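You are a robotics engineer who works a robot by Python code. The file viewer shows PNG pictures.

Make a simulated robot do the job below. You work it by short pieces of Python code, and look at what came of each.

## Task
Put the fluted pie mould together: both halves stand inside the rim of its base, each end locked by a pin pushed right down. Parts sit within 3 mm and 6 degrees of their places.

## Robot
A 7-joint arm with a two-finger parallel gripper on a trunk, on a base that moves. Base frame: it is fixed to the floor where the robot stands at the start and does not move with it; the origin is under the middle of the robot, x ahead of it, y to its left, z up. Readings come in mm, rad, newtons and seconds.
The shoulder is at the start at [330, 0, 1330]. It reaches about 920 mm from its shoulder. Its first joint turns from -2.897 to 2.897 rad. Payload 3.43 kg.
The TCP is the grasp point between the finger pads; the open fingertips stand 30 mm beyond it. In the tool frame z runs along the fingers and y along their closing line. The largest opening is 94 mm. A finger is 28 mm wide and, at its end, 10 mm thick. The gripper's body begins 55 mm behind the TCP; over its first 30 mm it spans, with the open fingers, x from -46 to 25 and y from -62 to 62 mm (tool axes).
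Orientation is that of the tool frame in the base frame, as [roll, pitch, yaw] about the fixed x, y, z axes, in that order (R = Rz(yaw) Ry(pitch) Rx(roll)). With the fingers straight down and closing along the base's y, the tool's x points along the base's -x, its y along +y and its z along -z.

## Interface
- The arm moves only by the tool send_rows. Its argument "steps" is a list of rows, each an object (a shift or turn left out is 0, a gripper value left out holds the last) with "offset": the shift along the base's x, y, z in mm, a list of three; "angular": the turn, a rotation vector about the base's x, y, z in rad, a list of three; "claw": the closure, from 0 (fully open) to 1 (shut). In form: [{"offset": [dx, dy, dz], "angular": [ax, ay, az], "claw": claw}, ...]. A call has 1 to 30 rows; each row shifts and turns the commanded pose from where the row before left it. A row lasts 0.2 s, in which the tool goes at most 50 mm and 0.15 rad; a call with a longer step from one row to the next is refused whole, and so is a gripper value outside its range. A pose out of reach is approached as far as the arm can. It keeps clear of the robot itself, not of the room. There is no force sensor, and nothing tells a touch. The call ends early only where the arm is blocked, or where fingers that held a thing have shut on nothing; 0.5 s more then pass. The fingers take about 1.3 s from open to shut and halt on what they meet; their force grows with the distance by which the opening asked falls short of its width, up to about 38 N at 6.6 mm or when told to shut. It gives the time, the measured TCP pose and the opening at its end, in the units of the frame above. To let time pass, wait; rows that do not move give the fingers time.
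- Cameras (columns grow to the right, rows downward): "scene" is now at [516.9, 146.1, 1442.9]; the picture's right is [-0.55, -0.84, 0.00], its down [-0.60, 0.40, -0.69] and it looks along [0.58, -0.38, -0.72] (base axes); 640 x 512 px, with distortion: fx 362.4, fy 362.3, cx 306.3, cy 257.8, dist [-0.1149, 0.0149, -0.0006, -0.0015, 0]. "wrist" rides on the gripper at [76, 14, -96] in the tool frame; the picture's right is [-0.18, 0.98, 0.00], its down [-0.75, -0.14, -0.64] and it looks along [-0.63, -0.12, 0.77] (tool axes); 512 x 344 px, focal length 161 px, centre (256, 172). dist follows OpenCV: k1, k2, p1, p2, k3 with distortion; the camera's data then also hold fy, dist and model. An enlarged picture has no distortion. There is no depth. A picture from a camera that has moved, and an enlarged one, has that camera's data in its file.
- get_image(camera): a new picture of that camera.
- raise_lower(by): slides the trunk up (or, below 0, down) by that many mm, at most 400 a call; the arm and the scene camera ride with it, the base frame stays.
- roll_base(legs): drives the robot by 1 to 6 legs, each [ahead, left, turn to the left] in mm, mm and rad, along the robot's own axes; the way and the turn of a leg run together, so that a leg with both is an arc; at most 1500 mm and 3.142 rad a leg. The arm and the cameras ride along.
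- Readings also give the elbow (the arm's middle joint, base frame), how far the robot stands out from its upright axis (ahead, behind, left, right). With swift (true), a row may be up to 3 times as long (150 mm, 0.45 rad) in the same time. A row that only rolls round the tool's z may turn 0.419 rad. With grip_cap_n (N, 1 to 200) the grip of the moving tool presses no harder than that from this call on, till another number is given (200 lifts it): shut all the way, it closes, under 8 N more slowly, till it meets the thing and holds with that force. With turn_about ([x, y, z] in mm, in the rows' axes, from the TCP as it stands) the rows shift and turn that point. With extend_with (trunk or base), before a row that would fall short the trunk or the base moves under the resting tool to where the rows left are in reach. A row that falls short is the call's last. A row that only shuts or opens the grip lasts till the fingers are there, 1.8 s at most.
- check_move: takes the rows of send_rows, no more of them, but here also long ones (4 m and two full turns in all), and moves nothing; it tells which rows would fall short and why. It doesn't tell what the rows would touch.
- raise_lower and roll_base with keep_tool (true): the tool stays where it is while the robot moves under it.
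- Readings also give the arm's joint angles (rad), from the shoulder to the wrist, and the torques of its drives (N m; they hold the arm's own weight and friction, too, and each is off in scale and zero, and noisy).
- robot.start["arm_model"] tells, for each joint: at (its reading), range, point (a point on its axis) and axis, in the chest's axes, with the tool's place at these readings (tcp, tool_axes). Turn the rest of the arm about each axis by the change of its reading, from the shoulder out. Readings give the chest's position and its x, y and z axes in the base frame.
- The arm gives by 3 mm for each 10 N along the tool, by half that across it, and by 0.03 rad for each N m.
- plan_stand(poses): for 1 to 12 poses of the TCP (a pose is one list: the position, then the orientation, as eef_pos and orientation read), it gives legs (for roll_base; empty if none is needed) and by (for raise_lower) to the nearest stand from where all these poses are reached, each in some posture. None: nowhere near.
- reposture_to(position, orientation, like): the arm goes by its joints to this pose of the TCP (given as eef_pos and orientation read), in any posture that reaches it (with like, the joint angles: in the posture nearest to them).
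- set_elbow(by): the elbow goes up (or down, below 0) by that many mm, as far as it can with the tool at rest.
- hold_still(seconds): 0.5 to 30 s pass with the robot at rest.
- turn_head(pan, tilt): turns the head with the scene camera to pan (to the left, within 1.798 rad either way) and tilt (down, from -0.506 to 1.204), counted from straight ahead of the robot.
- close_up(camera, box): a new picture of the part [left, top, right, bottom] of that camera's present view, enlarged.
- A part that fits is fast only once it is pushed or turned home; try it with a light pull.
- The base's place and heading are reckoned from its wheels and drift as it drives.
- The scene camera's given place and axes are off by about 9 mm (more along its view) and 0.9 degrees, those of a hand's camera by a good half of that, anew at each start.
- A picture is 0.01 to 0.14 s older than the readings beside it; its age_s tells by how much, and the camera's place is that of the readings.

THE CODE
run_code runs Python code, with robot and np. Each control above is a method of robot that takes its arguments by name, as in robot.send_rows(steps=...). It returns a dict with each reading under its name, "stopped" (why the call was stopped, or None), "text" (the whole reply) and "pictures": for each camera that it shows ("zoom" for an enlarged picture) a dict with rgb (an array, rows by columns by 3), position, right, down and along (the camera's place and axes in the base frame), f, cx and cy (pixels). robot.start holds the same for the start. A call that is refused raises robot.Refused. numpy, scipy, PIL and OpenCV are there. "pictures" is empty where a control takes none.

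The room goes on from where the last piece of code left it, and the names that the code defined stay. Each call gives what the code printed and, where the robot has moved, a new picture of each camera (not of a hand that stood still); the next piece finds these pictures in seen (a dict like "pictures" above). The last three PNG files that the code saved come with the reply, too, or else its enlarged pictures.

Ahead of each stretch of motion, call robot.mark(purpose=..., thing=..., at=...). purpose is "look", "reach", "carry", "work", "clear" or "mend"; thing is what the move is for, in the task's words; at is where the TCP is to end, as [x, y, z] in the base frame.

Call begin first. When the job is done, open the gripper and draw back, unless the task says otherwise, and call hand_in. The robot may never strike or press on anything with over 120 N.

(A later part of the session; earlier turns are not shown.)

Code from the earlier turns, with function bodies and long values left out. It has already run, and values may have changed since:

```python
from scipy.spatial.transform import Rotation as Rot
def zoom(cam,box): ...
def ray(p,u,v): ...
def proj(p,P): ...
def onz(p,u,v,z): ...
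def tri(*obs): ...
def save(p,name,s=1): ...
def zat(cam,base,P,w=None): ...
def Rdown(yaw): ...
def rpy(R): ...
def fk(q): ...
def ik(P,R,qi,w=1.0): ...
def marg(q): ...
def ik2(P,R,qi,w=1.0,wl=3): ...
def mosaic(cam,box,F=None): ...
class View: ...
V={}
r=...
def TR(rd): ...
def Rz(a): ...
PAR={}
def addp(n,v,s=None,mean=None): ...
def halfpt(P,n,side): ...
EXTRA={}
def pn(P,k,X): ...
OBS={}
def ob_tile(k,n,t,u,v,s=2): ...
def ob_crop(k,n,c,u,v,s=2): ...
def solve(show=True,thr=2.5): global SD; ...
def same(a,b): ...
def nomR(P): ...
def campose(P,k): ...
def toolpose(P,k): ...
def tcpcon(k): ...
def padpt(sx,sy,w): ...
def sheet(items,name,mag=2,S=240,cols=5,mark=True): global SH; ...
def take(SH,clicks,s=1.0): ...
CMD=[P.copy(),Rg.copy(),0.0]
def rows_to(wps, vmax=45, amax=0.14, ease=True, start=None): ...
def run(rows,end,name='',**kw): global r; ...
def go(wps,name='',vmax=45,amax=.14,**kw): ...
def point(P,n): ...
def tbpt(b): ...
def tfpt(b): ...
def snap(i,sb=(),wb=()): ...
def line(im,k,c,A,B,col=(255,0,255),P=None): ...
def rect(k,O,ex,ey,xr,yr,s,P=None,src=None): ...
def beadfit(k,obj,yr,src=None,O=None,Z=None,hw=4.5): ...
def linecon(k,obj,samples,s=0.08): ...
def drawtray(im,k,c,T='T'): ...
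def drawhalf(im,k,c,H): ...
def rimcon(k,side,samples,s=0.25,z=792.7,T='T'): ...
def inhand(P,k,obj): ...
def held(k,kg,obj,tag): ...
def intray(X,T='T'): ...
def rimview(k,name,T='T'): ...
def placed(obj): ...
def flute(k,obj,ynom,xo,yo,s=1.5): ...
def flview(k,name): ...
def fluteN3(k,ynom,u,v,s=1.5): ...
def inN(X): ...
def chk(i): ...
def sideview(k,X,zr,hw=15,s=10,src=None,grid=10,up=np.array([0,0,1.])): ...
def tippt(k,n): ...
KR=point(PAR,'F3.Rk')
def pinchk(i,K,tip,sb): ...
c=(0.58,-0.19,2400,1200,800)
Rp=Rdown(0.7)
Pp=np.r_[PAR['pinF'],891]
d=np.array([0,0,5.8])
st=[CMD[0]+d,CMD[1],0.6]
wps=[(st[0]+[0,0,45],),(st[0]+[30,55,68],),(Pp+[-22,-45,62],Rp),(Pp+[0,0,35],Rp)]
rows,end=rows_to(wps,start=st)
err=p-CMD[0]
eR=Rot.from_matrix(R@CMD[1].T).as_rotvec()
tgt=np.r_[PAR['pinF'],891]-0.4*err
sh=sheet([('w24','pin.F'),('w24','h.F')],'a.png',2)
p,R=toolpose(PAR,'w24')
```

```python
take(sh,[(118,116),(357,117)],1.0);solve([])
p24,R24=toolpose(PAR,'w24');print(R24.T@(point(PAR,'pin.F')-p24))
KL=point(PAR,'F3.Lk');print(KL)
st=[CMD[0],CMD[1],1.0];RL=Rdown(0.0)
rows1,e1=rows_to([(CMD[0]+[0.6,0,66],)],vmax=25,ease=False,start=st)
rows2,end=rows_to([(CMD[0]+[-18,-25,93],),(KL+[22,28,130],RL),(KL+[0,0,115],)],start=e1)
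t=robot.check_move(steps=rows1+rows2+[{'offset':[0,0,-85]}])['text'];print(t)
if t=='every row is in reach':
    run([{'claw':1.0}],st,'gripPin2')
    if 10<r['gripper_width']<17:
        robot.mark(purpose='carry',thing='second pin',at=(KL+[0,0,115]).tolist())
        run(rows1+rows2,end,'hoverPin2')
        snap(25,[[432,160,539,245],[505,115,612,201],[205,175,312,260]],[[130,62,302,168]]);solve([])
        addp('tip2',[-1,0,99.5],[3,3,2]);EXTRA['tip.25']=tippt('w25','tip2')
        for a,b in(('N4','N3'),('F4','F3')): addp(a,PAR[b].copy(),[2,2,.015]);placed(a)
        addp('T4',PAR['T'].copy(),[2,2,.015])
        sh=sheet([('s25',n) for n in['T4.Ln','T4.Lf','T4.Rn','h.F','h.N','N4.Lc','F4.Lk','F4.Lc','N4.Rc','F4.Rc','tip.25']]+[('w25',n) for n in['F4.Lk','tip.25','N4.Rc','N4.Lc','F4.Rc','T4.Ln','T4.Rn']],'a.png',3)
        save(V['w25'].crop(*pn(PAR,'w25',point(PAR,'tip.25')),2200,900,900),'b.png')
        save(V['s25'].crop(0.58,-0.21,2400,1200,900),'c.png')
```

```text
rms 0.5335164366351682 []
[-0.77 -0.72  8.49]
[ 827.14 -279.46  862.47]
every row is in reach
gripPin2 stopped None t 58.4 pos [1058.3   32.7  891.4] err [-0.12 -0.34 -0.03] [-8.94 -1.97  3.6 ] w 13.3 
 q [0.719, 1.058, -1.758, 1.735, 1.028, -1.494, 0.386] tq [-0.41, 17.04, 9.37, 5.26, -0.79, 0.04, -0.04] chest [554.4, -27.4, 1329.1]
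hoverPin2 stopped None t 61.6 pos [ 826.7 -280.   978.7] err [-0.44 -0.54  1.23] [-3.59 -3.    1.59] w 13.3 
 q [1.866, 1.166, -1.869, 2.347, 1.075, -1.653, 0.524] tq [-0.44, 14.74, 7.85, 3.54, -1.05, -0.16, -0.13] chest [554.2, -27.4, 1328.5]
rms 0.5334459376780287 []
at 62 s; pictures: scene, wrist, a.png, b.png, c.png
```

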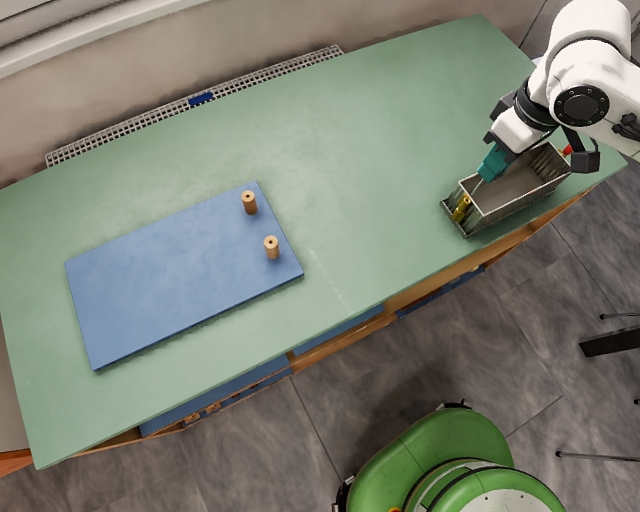

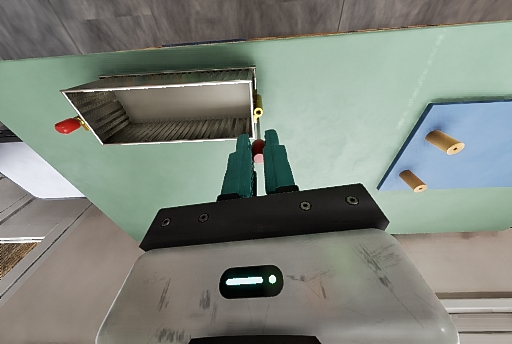

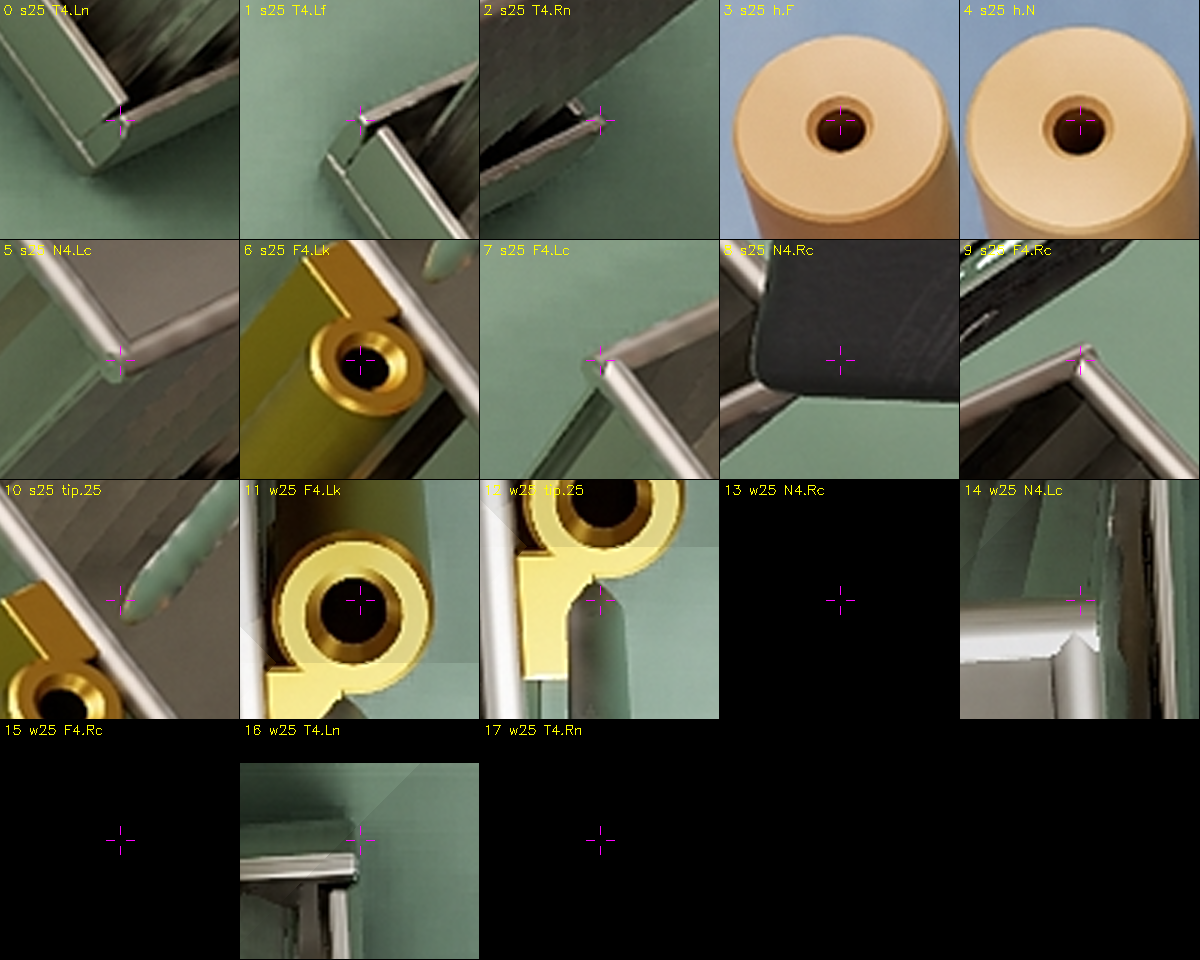

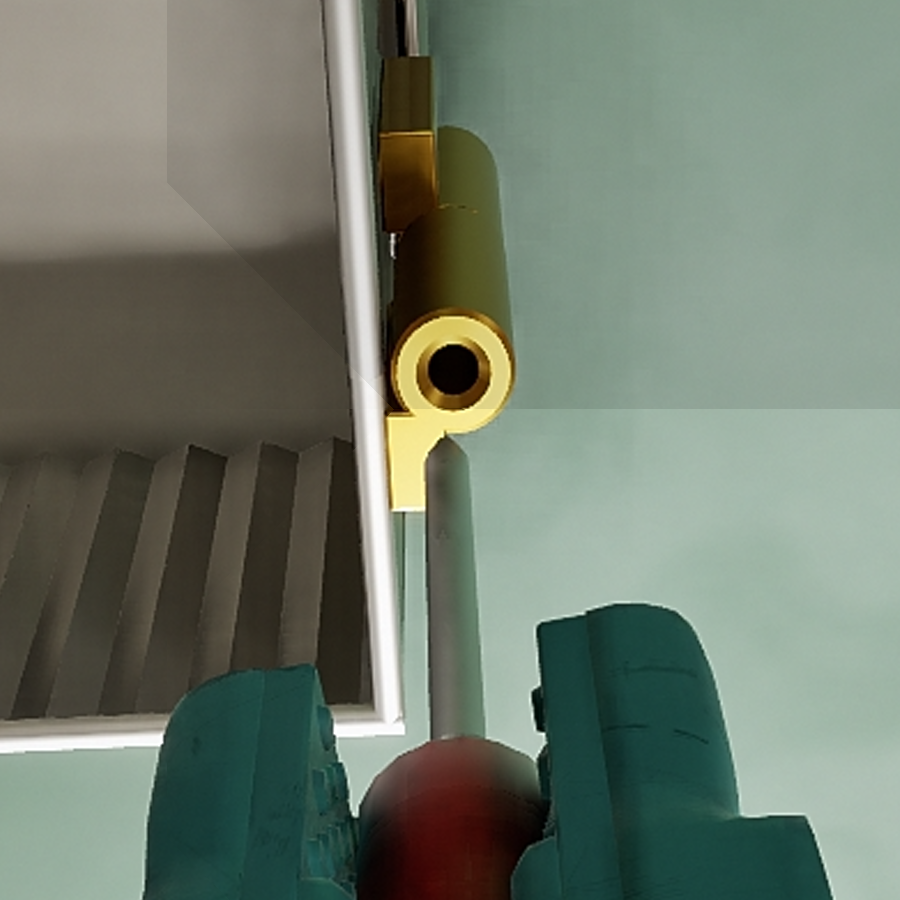

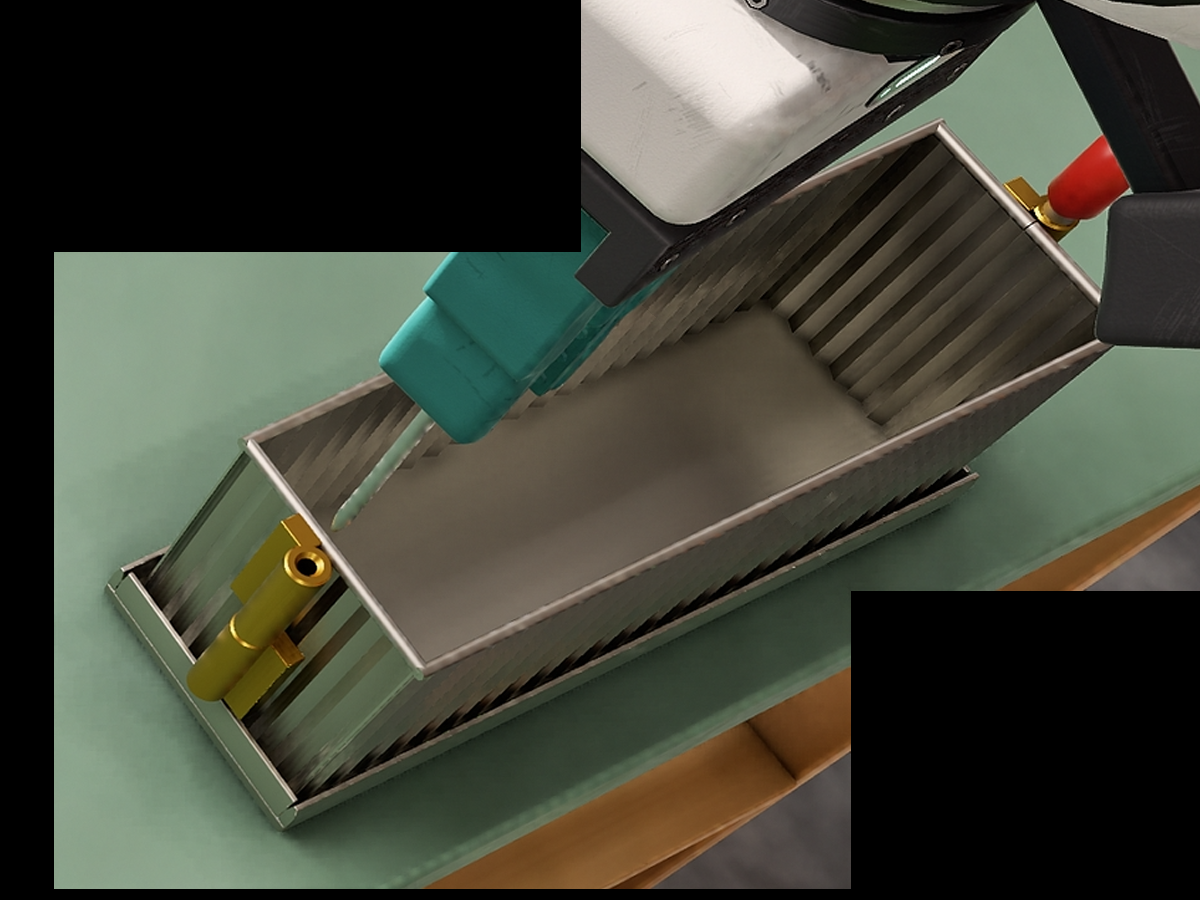

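```python
take(sh,[(123,119),(363,119),(601,120),(840,124),(1078,126),(120,361),(367,364),(608,362),(1082,361),(128,618),(354,614),(595,588),(1077,627),(357,866)],1.0)
V['w25'].tiles+=mosaic('wrist',[45,70,131,150])
solve(['zf','N4','F4','T4','tip2'])
print('tip-hole',point(PAR,'tip.25')-point(PAR,'F4.Lk'),' upper-lower L',point(PAR,'F4.Lk')-point(PAR,'N4.Lk'))
p,R=toolpose(PAR,'w25');print(p,p-CMD[0],Rot.from_matrix(R@CMD[1].T).as_rotvec()*1e3,'pin axis',(R@(PAR['tip2']-[-0.7,0,20])/81).round(4).tolist())
KR=point(PAR,'F4.Rk')
a,_=sideview('s25',KR,(-20,40),20,14);b,_=sideview('w25',KR,(-20,40),20,14);save(np.hstack([a,b]),'a.png')
save(V['w25'].crop(*pn(PAR,'w25',KR),2500,1000,700),'b.png')
```

```text
rms 0.5242045076506237 []
zf [783.] +- [0.74]
N4 [ 771.5858 -401.1712   -0.1403] +- [1.35 0.46 0.01]
F4 [ 847.9258 -411.7316   -0.1345] +- [0.54 0.42 0.  ]
T4 [ 810.5998 -405.3535   -0.1354] +- [0.54 0.45 0.  ]
tip2 [ -0.4618  -0.2651 100.3135] +- [0.39 0.26 0.93]
tip-hole [ 0.89 -0.98 15.22]  upper-lower L [-0.2   0.02 33.92]
[ 827.23 -280.67  978.1 ] [ 0.09 -1.21  0.63] [-3.3  -2.94  3.3 ] pin axis [-0.0, -0.0066, -0.9915]
at 62 s; pictures: a.png, b.png
```

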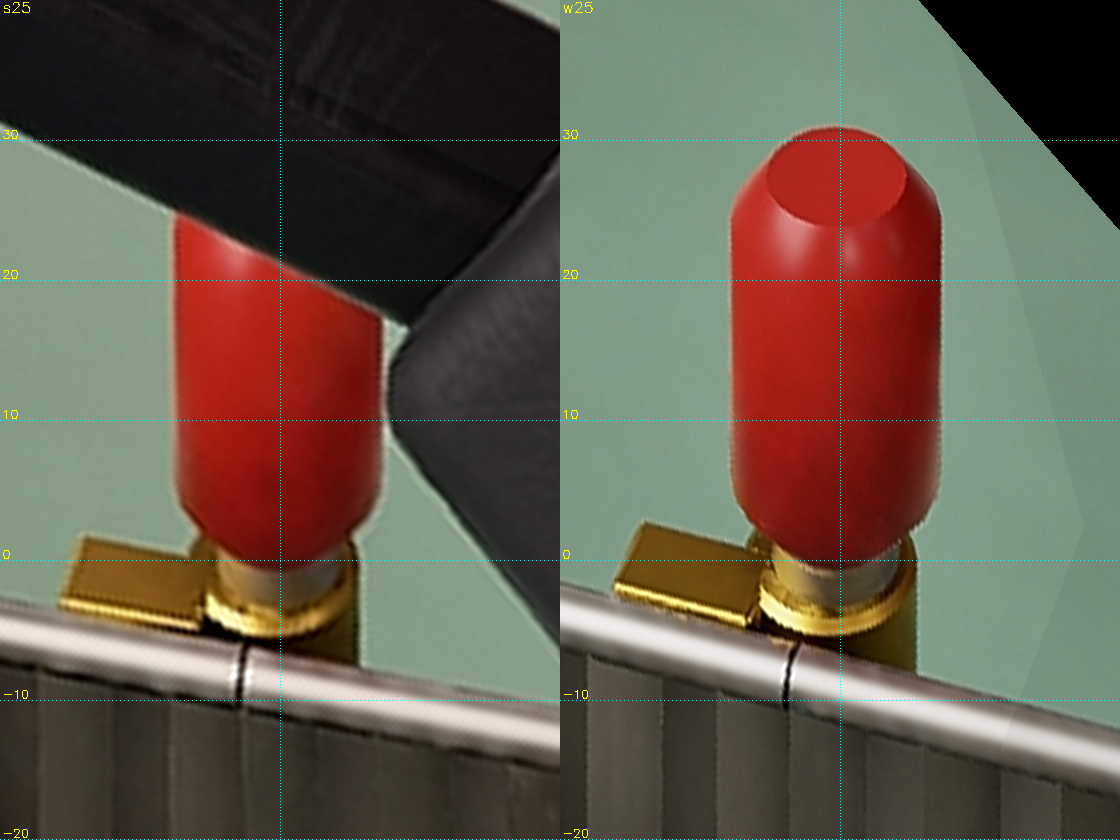

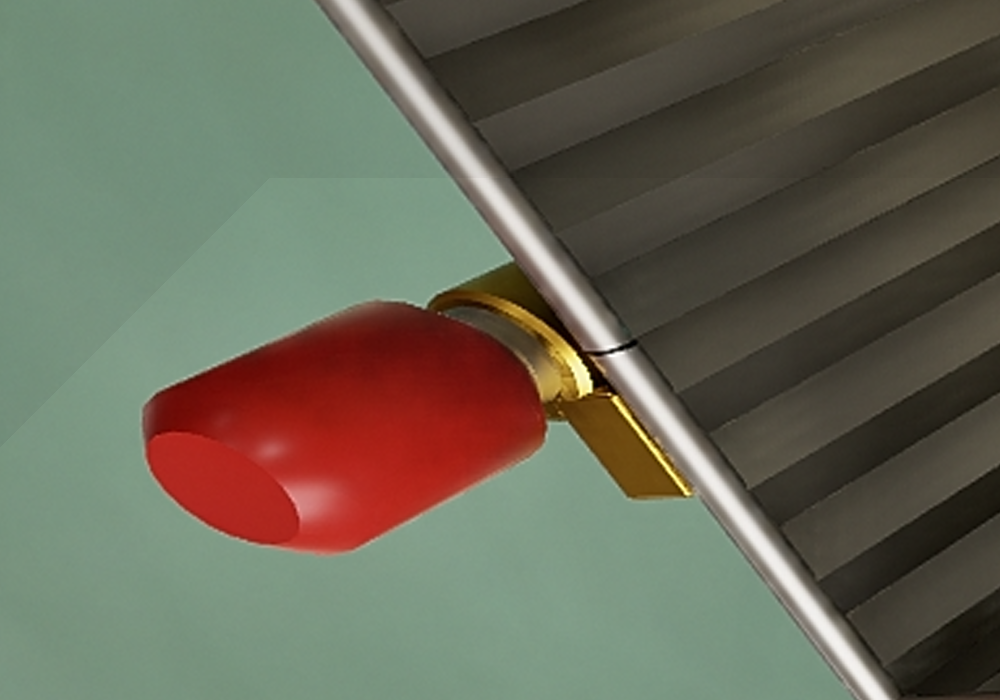

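```python
KL=point(PAR,'F4.Lk')
robot.mark(purpose='work',thing='second pin',at=(KL+[0,0,36]).tolist())
R2=Rot.from_rotvec([0.004,0,0]).as_matrix()@CMD[1]
rows1,e1=rows_to([(CMD[0]+[-0.9,0.4,-12],R2),(CMD[0]+[-0.9,0.3,-74],)],vmax=9)
rows2,end=rows_to([(CMD[0]+[-0.9,0.3,-85.5],)],vmax=4,start=e1,ease=False)
run(rows1+rows2,end,'insPin2')
pinchk(26,KL,'tip2',[425,155,532,241])
c=(0.02,-0.28,1500,500,700);save(V['w26'].crop(*c),'b.png')
```

```text
insPin2 stopped None t 64.5 pos [ 826.5 -276.5  899.1] err [0.26 2.66 7.13] [-0.4  -4.    2.59] w 13.3 
 q [1.883, 1.072, -2.035, 2.21, 0.906, -1.536, 0.457] tq [-0.27, 9.61, 4.18, 0.66, -0.99, 0.56, -0.1] chest [554.9, -27.0, 1328.8]
rms 0.5241634512397347 []
tcp-knuckle [-0.84  2.89 35.86] tip [  0.11   3.   -64.45]
at 65 s; pictures: scene, wrist, a.png, b.png
```

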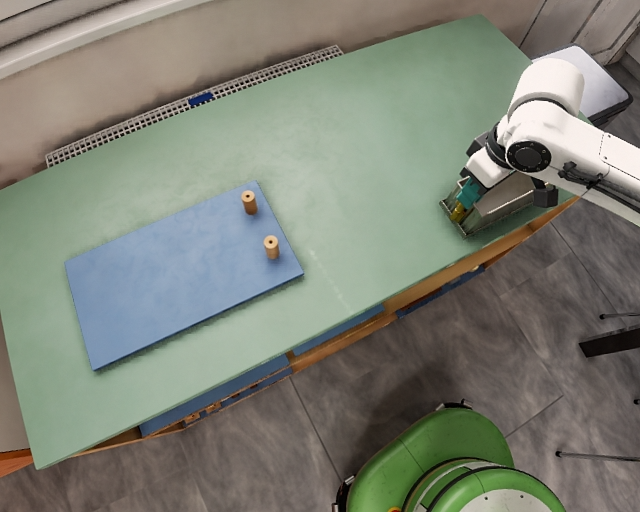

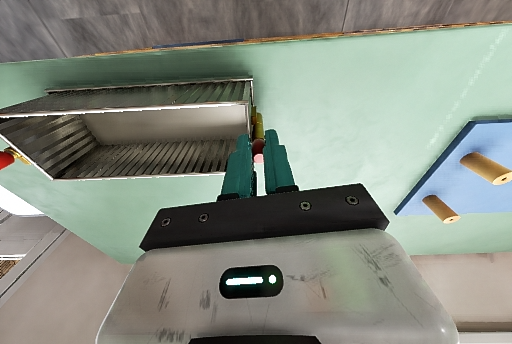

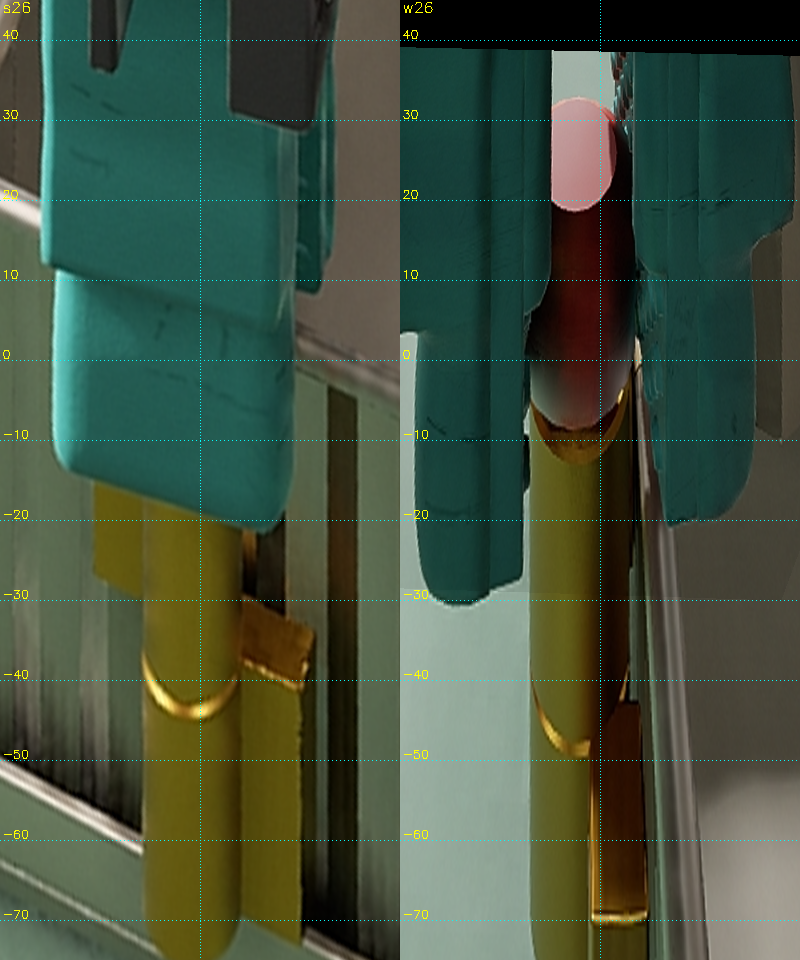

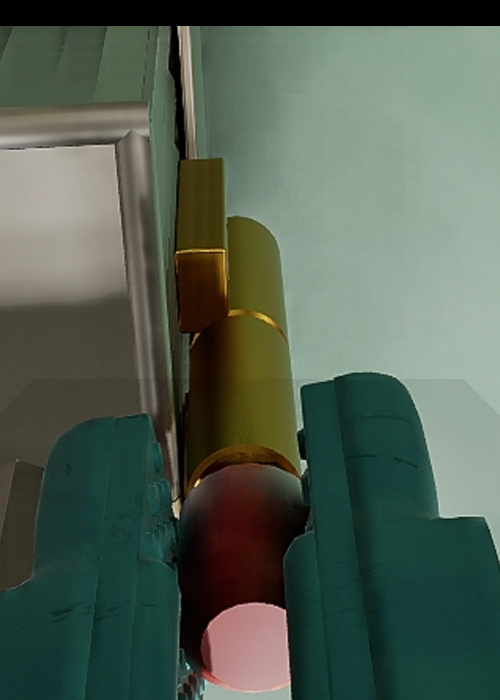

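```python
V['w26'].tiles+=mosaic('wrist',[0,70,220,186])
robot.mark(purpose='work',thing='second pin',at=(KL+[0,0,39]).tolist())
go([(CMD[0]+[0,0.8,9.0],)],'pullPin2',vmax=4)
pinchk(27,KL,'tip2',[425,155,532,241])
V['w27'].tiles+=mosaic('wrist',[0,70,220,186])
c=(0.02,-0.28,1500,500,700);save(np.hstack([V[k].crop(*c) for k in('w26','w27')]),'b.png')
c=(-0.72,-0.28,700,1250,500);save(np.vstack([V[k].crop(*c) for k in('w26','w27')]),'c.png')
```

```text
pullPin2 stopped None t 65.6 pos [ 826.8 -277.8  901.6] err [0.56 0.56 0.63] [-3.4  -6.    2.58] w 13.3 
 q [1.885, 1.073, -2.033, 2.22, 0.904, -1.543, 0.464] tq [-1.19, 11.89, 7.85, 6.1, -0.69, 0.06, -0.11] chest [555.4, -27.7, 1329.5]
rms 0.524067843955723 []
tcp-knuckle [-0.91  2.62 38.15] tip [  0.     2.44 -62.15]
at 66 s; pictures: scene, wrist, a.png, b.png, c.png
```

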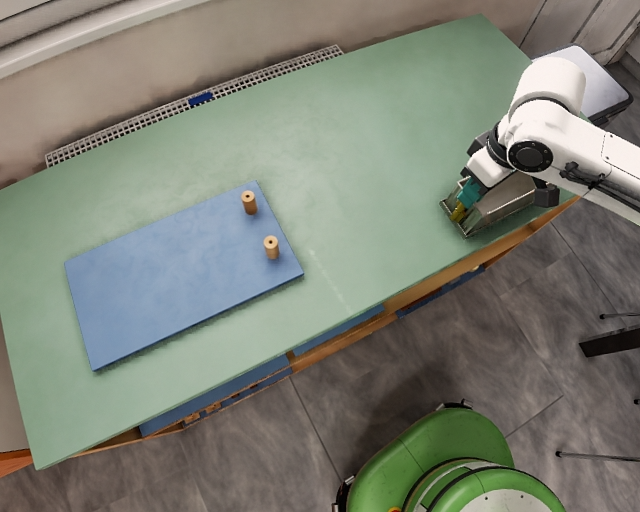

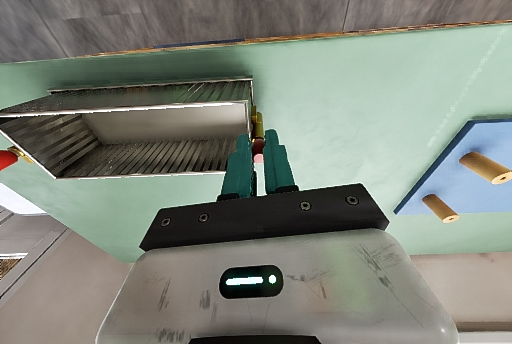

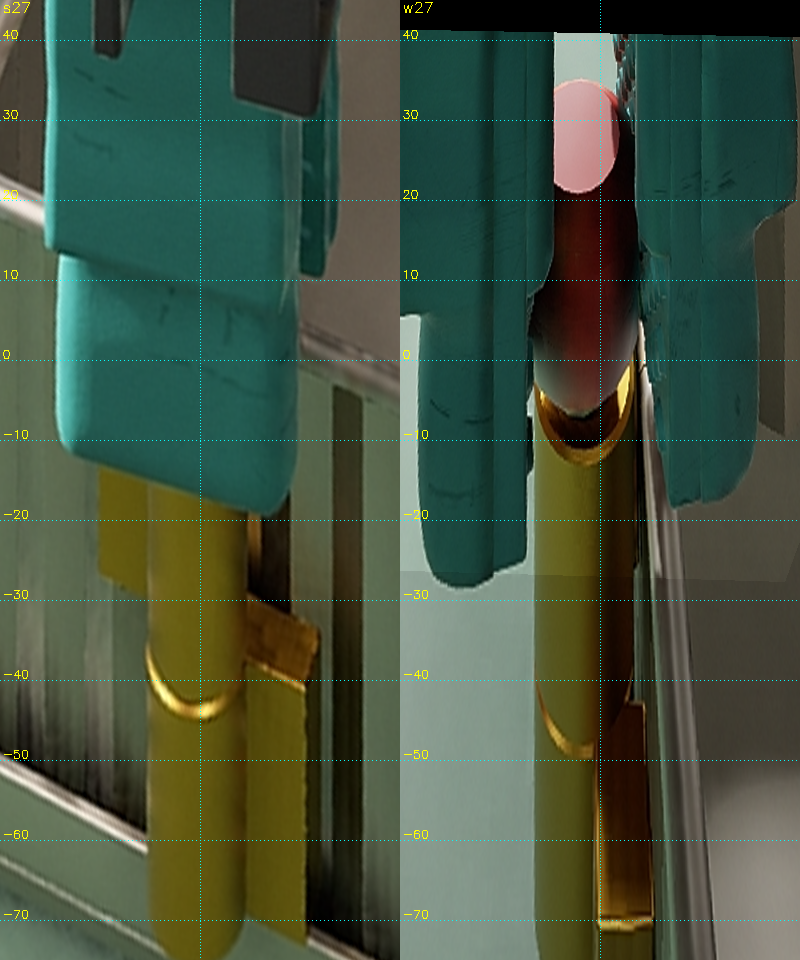

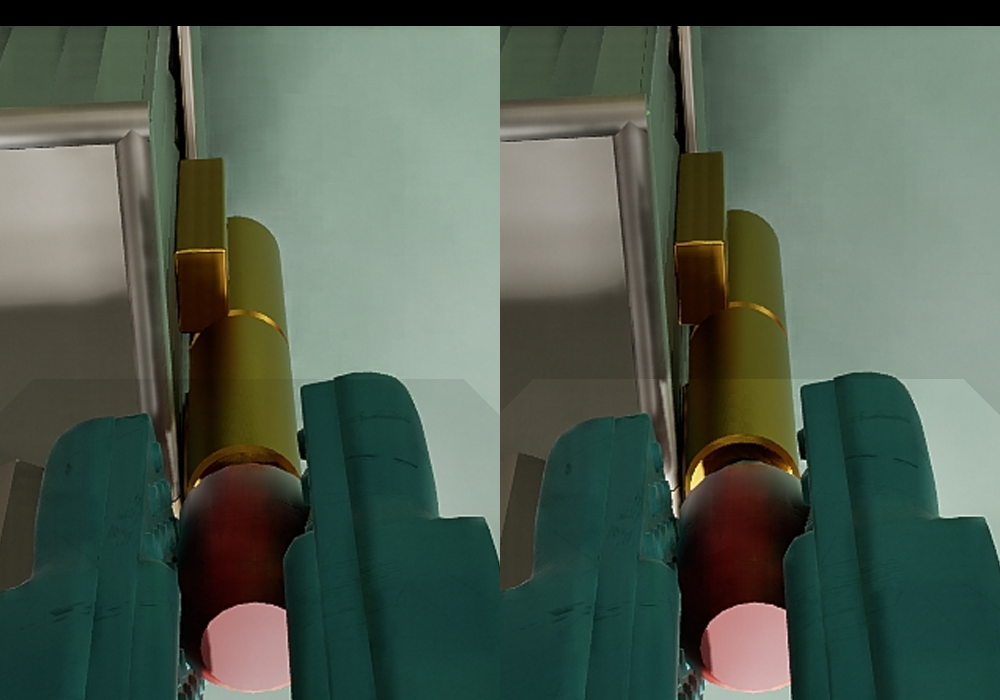

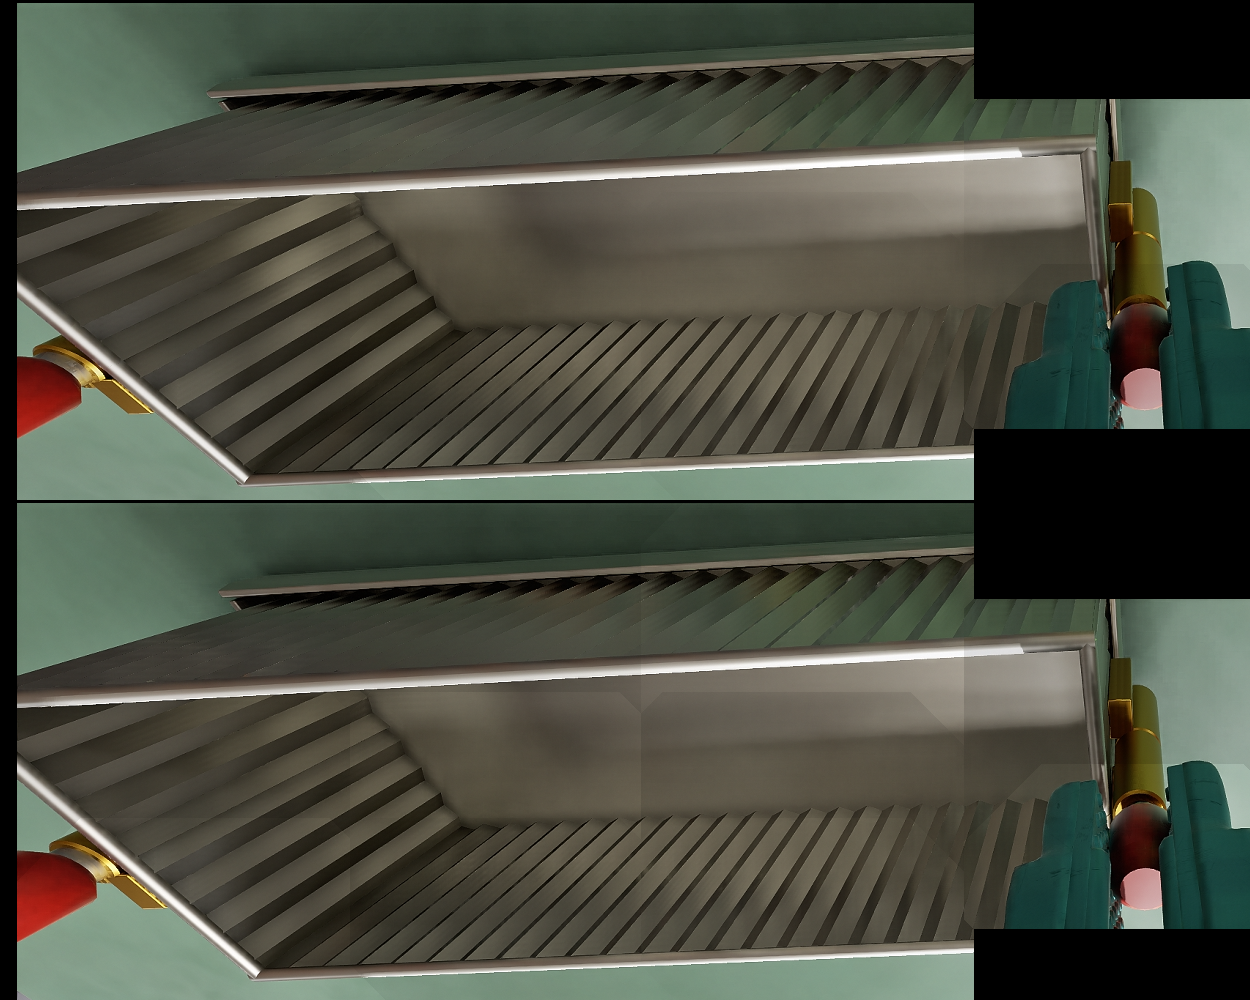

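```python
robot.mark(purpose='work',thing='second pin',at=(KL+[0,0,36]).tolist())
go([(CMD[0]+[0,0,-3.9],)],'seatPin2',vmax=4)
st=[CMD[0],CMD[1],0.6]
rows,end=rows_to([(CMD[0]+[0,0,50],None,0.6),(CMD[0]+[25,15,135],None,0.0)],start=st,vmax=35)
robot.mark(purpose='clear',thing='pie mould',at=end[0].tolist())
run([{'claw':0.6}]+rows,end,'clear')
snap(28,[[425,130,590,245],[205,175,312,260]],[[50,45,290,135]]);solve([])
for a,b in(('N5','N4'),('F5','F4')): addp(a,PAR[b].copy(),[3,3,.02]);placed(a)
addp('T5',PAR['T4'].copy(),[3,3,.02])
sh=sheet([('s28',n) for n in['T5.Ln','T5.Lf','T5.Rn','h.F','h.N','N5.Lc','F5.Lc','N5.Rc','F5.Rc']]+[('w28',n) for n in['N5.Rc','N5.Lc','F5.Rc','F5.Lc','T5.Ln','T5.Rn']],'a.png',3)
save(V['w28'].crop(-0.53,-0.5,900,1340,520),'b.png')
save(V['s28'].crop(0.6,-0.21,2300,1250,900),'c.png')
```

```text
seatPin2 stopped None t 66.3 pos [ 826.  -277.8  901.4] err [-0.24  0.56  4.33] [-1.41 -1.    0.59] w 13.3 
 q [1.883, 1.072, -2.035, 2.213, 0.906, -1.539, 0.461] tq [-0.59, 12.74, 6.9, 5.32, -0.51, -0.02, -0.1] chest [555.3, -27.5, 1329.7]
clear stopped None t 68.9 pos [ 852.1 -260.7 1031.7] err [ 0.86  2.66 -0.37] [-3.41 -1.   -0.59] w 93.4 
 q [1.749, 1.239, -1.721, 2.388, 1.236, -1.709, 0.642] tq [-0.17, 13.64, 8.13, 2.75, -0.92, -0.09, -0.04] chest [554.8, -28.1, 1329.5]
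rms 0.5241627129506516 []
at 69 s; pictures: scene, wrist, a.png, b.png, c.png
```

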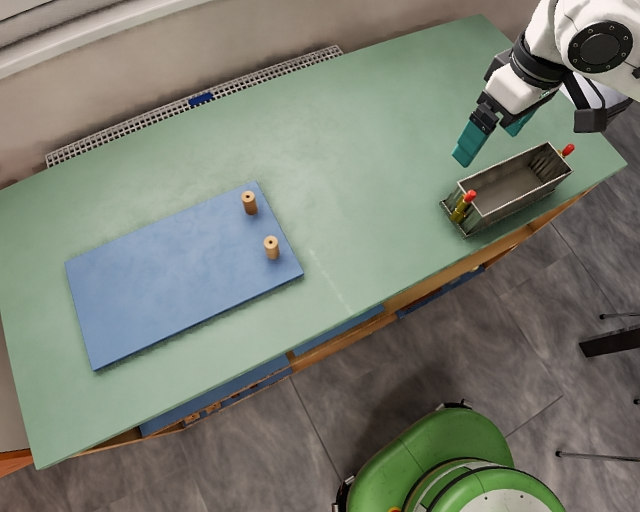

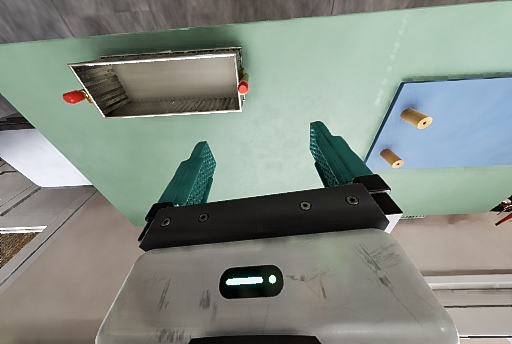

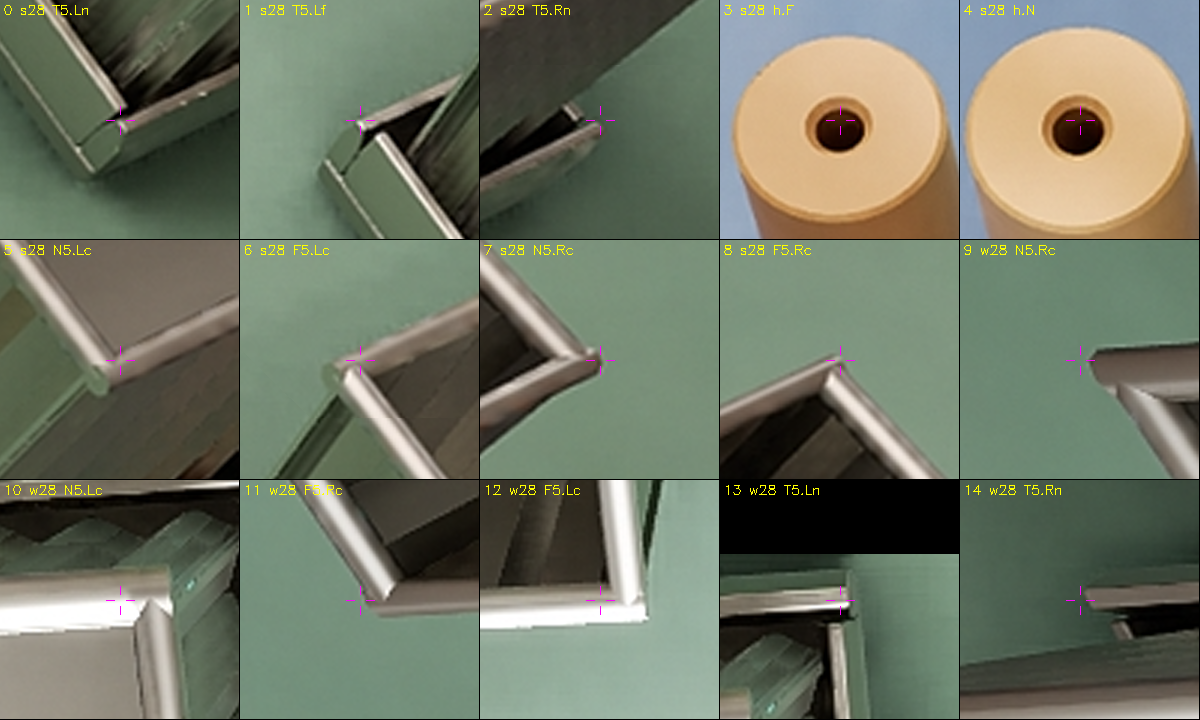

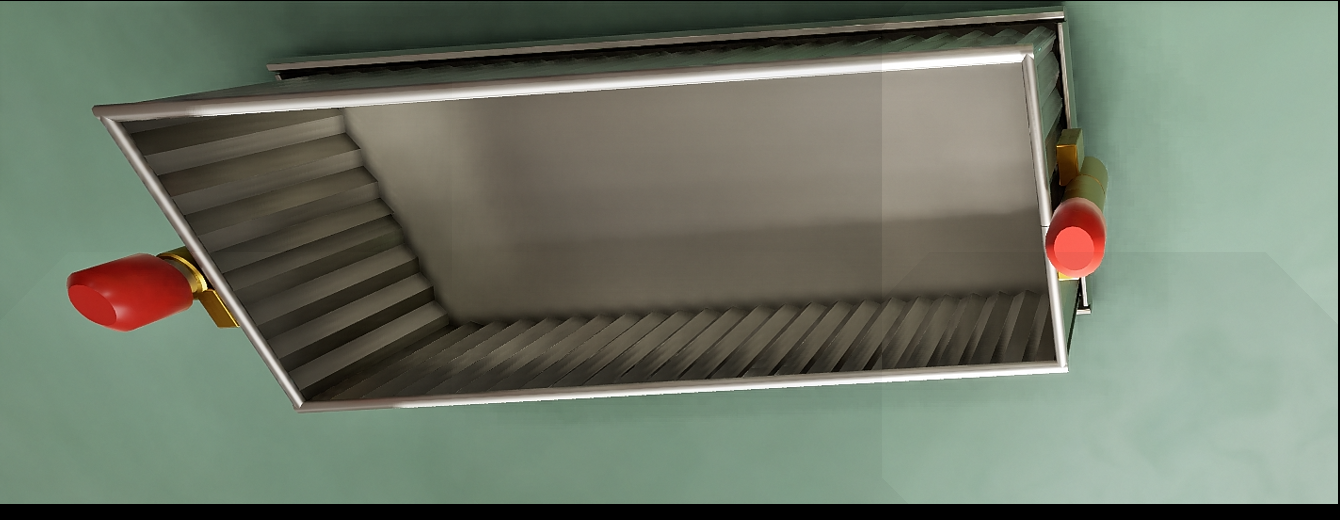

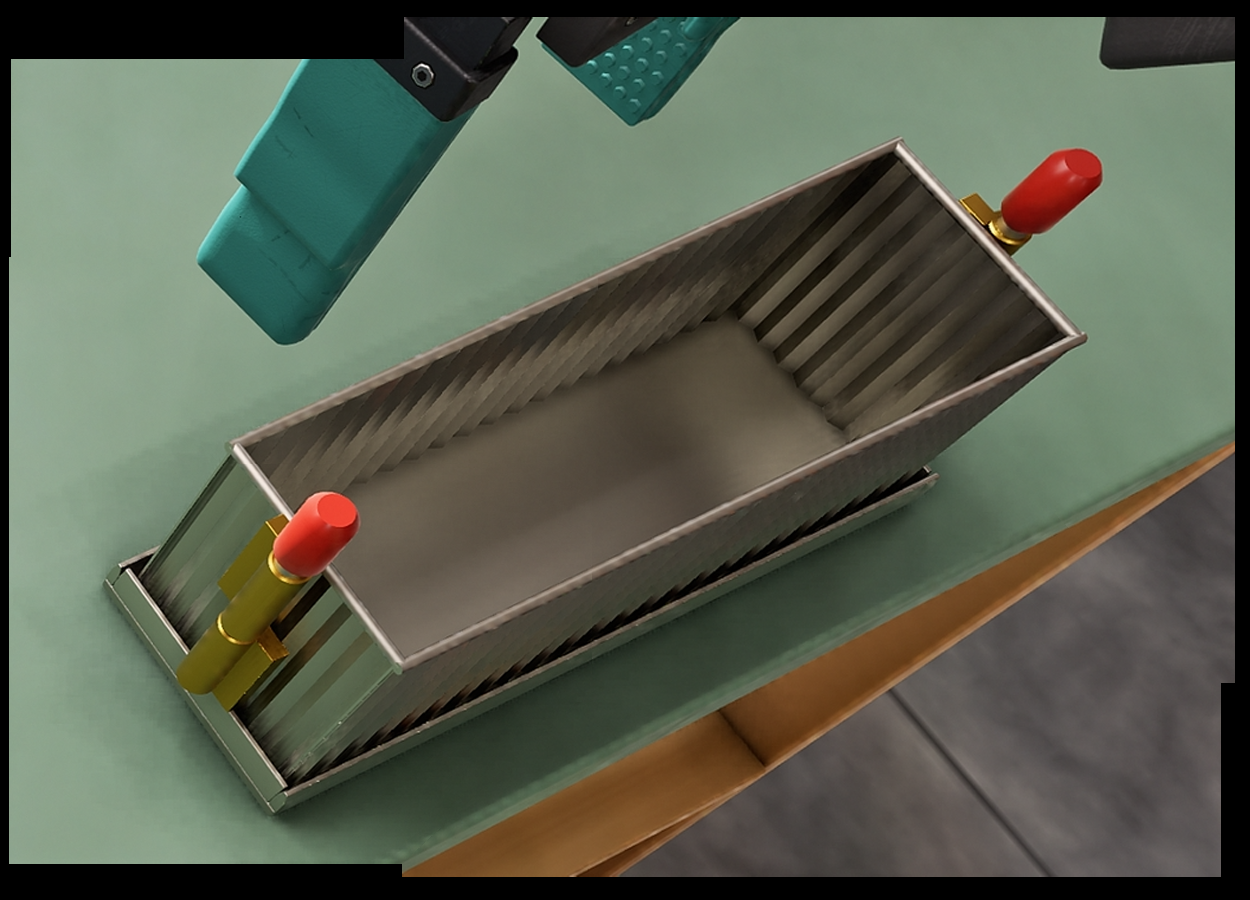

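```python
take(sh,[(120,124),(360,124),(598,125),(839,125),(1077,127),(106,373),(348,370),(586,361),(831,368),(1110,371),(152,599),(384,598),(627,606),(852,600),(1087,597)],1.0)
addp('pL',[827,-278,889],20);addp('pR',[792,-531,889],20);EXTRA['p.L']=lambda P:P['pL'];EXTRA['p.R']=lambda P:P['pR']
c=(0.6,-0.21,2300,1250,900);ob_crop('s28','p.L',c,336,511,1.5);ob_crop('s28','p.R',c,1082,165,1.5)
c=(-0.53,-0.5,900,1340,520);ob_crop('w28','p.L',c,1073,247,1.5);ob_crop('w28','p.R',c,93,305,1.5)
solve(['zf','T','T5','N5','F5'])
for o in('N5','F5'):
    print(o,'centre',intray(np.r_[PAR[o][:2],0],'T5'),'yaw deg',np.degrees(PAR[o][2]-PAR['T5'][2]))
    for b in('Lc','Rc'):
        A=np.zeros((3,3));bb=np.zeros(3)
        for k in('s28','w28'):
            C,R=campose(PAR,k);d=R@np.r_[OBS[k,f'{o}.{b}'][0],1];d/=np.linalg.norm(d);M=np.eye(3)-np.outer(d,d);A+=M;bb+=M@C
        print('  ',b,intray(np.linalg.solve(A,bb),'T5')-[0,0,PAR['zf'][0]])
for n in 'LR': print('pin',n,PAR['p'+n]-point(PAR,f'F5.{n}k'),SD['p'+n])
ims=[sideview(k,point(PAR,f'F5.{n}k'),(-20,40),14,14)[0] for k,n in(('s28','L'),('s28','R'),('w28','R'))];save(np.hstack(ims),'a.png')
```

```text
rms 0.5285762204265738 []
zf [783.01] +- [0.74]
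T [ 809.9649 -404.5021   -0.1352] +- [0.22 0.29 0.  ]
T5 [ 810.2844 -404.9      -0.136 ] +- [0.33 0.37 0.  ]
N5 [ 771.9031 -399.4003   -0.1368] +- [0.32 0.36 0.  ]
F5 [ 847.988  -409.7909   -0.1359] +- [0.33 0.37 0.  ]
N5 centre [-38.77   0.24   0.  ] yaw deg -0.04547258186117689
   Lc [-38.66 118.99  78.33]
   Rc [ -38.85 -117.7    79.82]
F5 centre [38.02  0.27  0.  ] yaw deg 0.00666278909987227
   Lc [ 37.91 118.98  78.98]
   Rc [  37.27 -116.17   80.92]
pin L [-0.63  0.46 27.04] [0.41 0.55 1.14]
pin R [-0.17 -1.61 24.95] [0.65 5.62 4.64]
at 69 s; pictures: a.png
```

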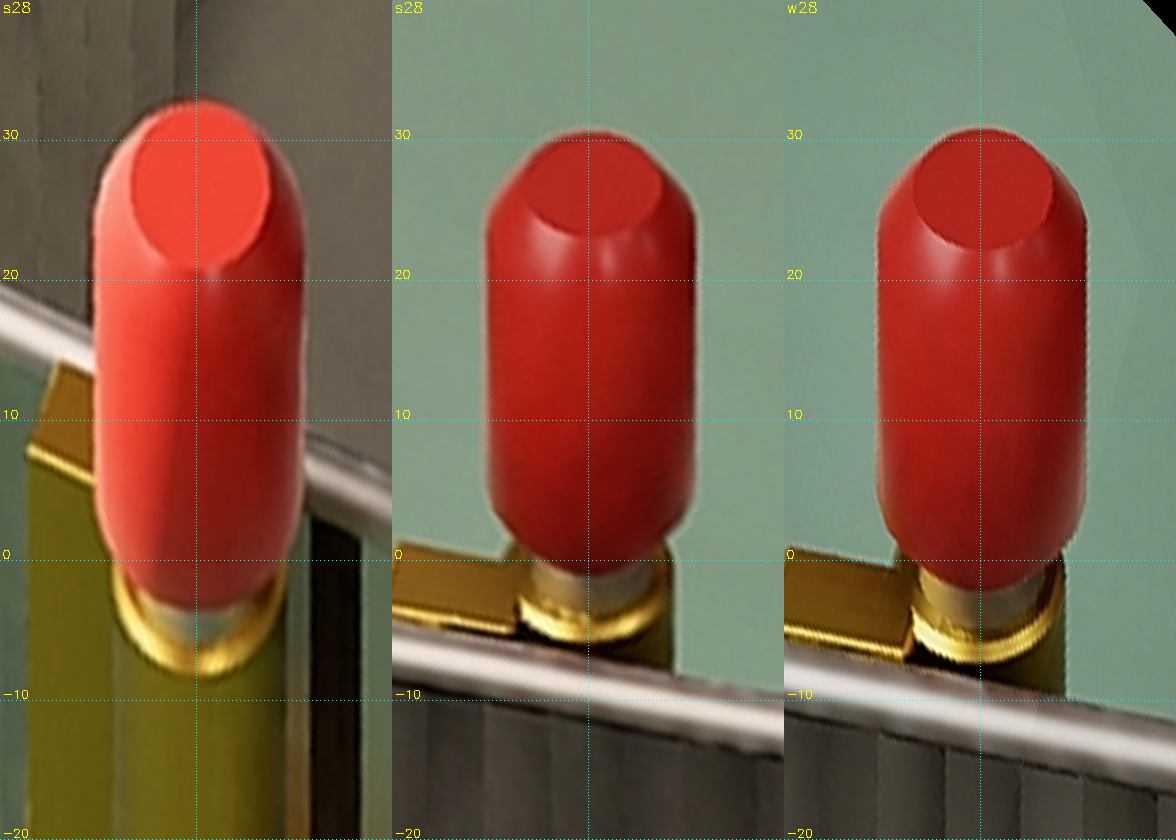

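Request:
hand_in()

```text
Handed in.
```

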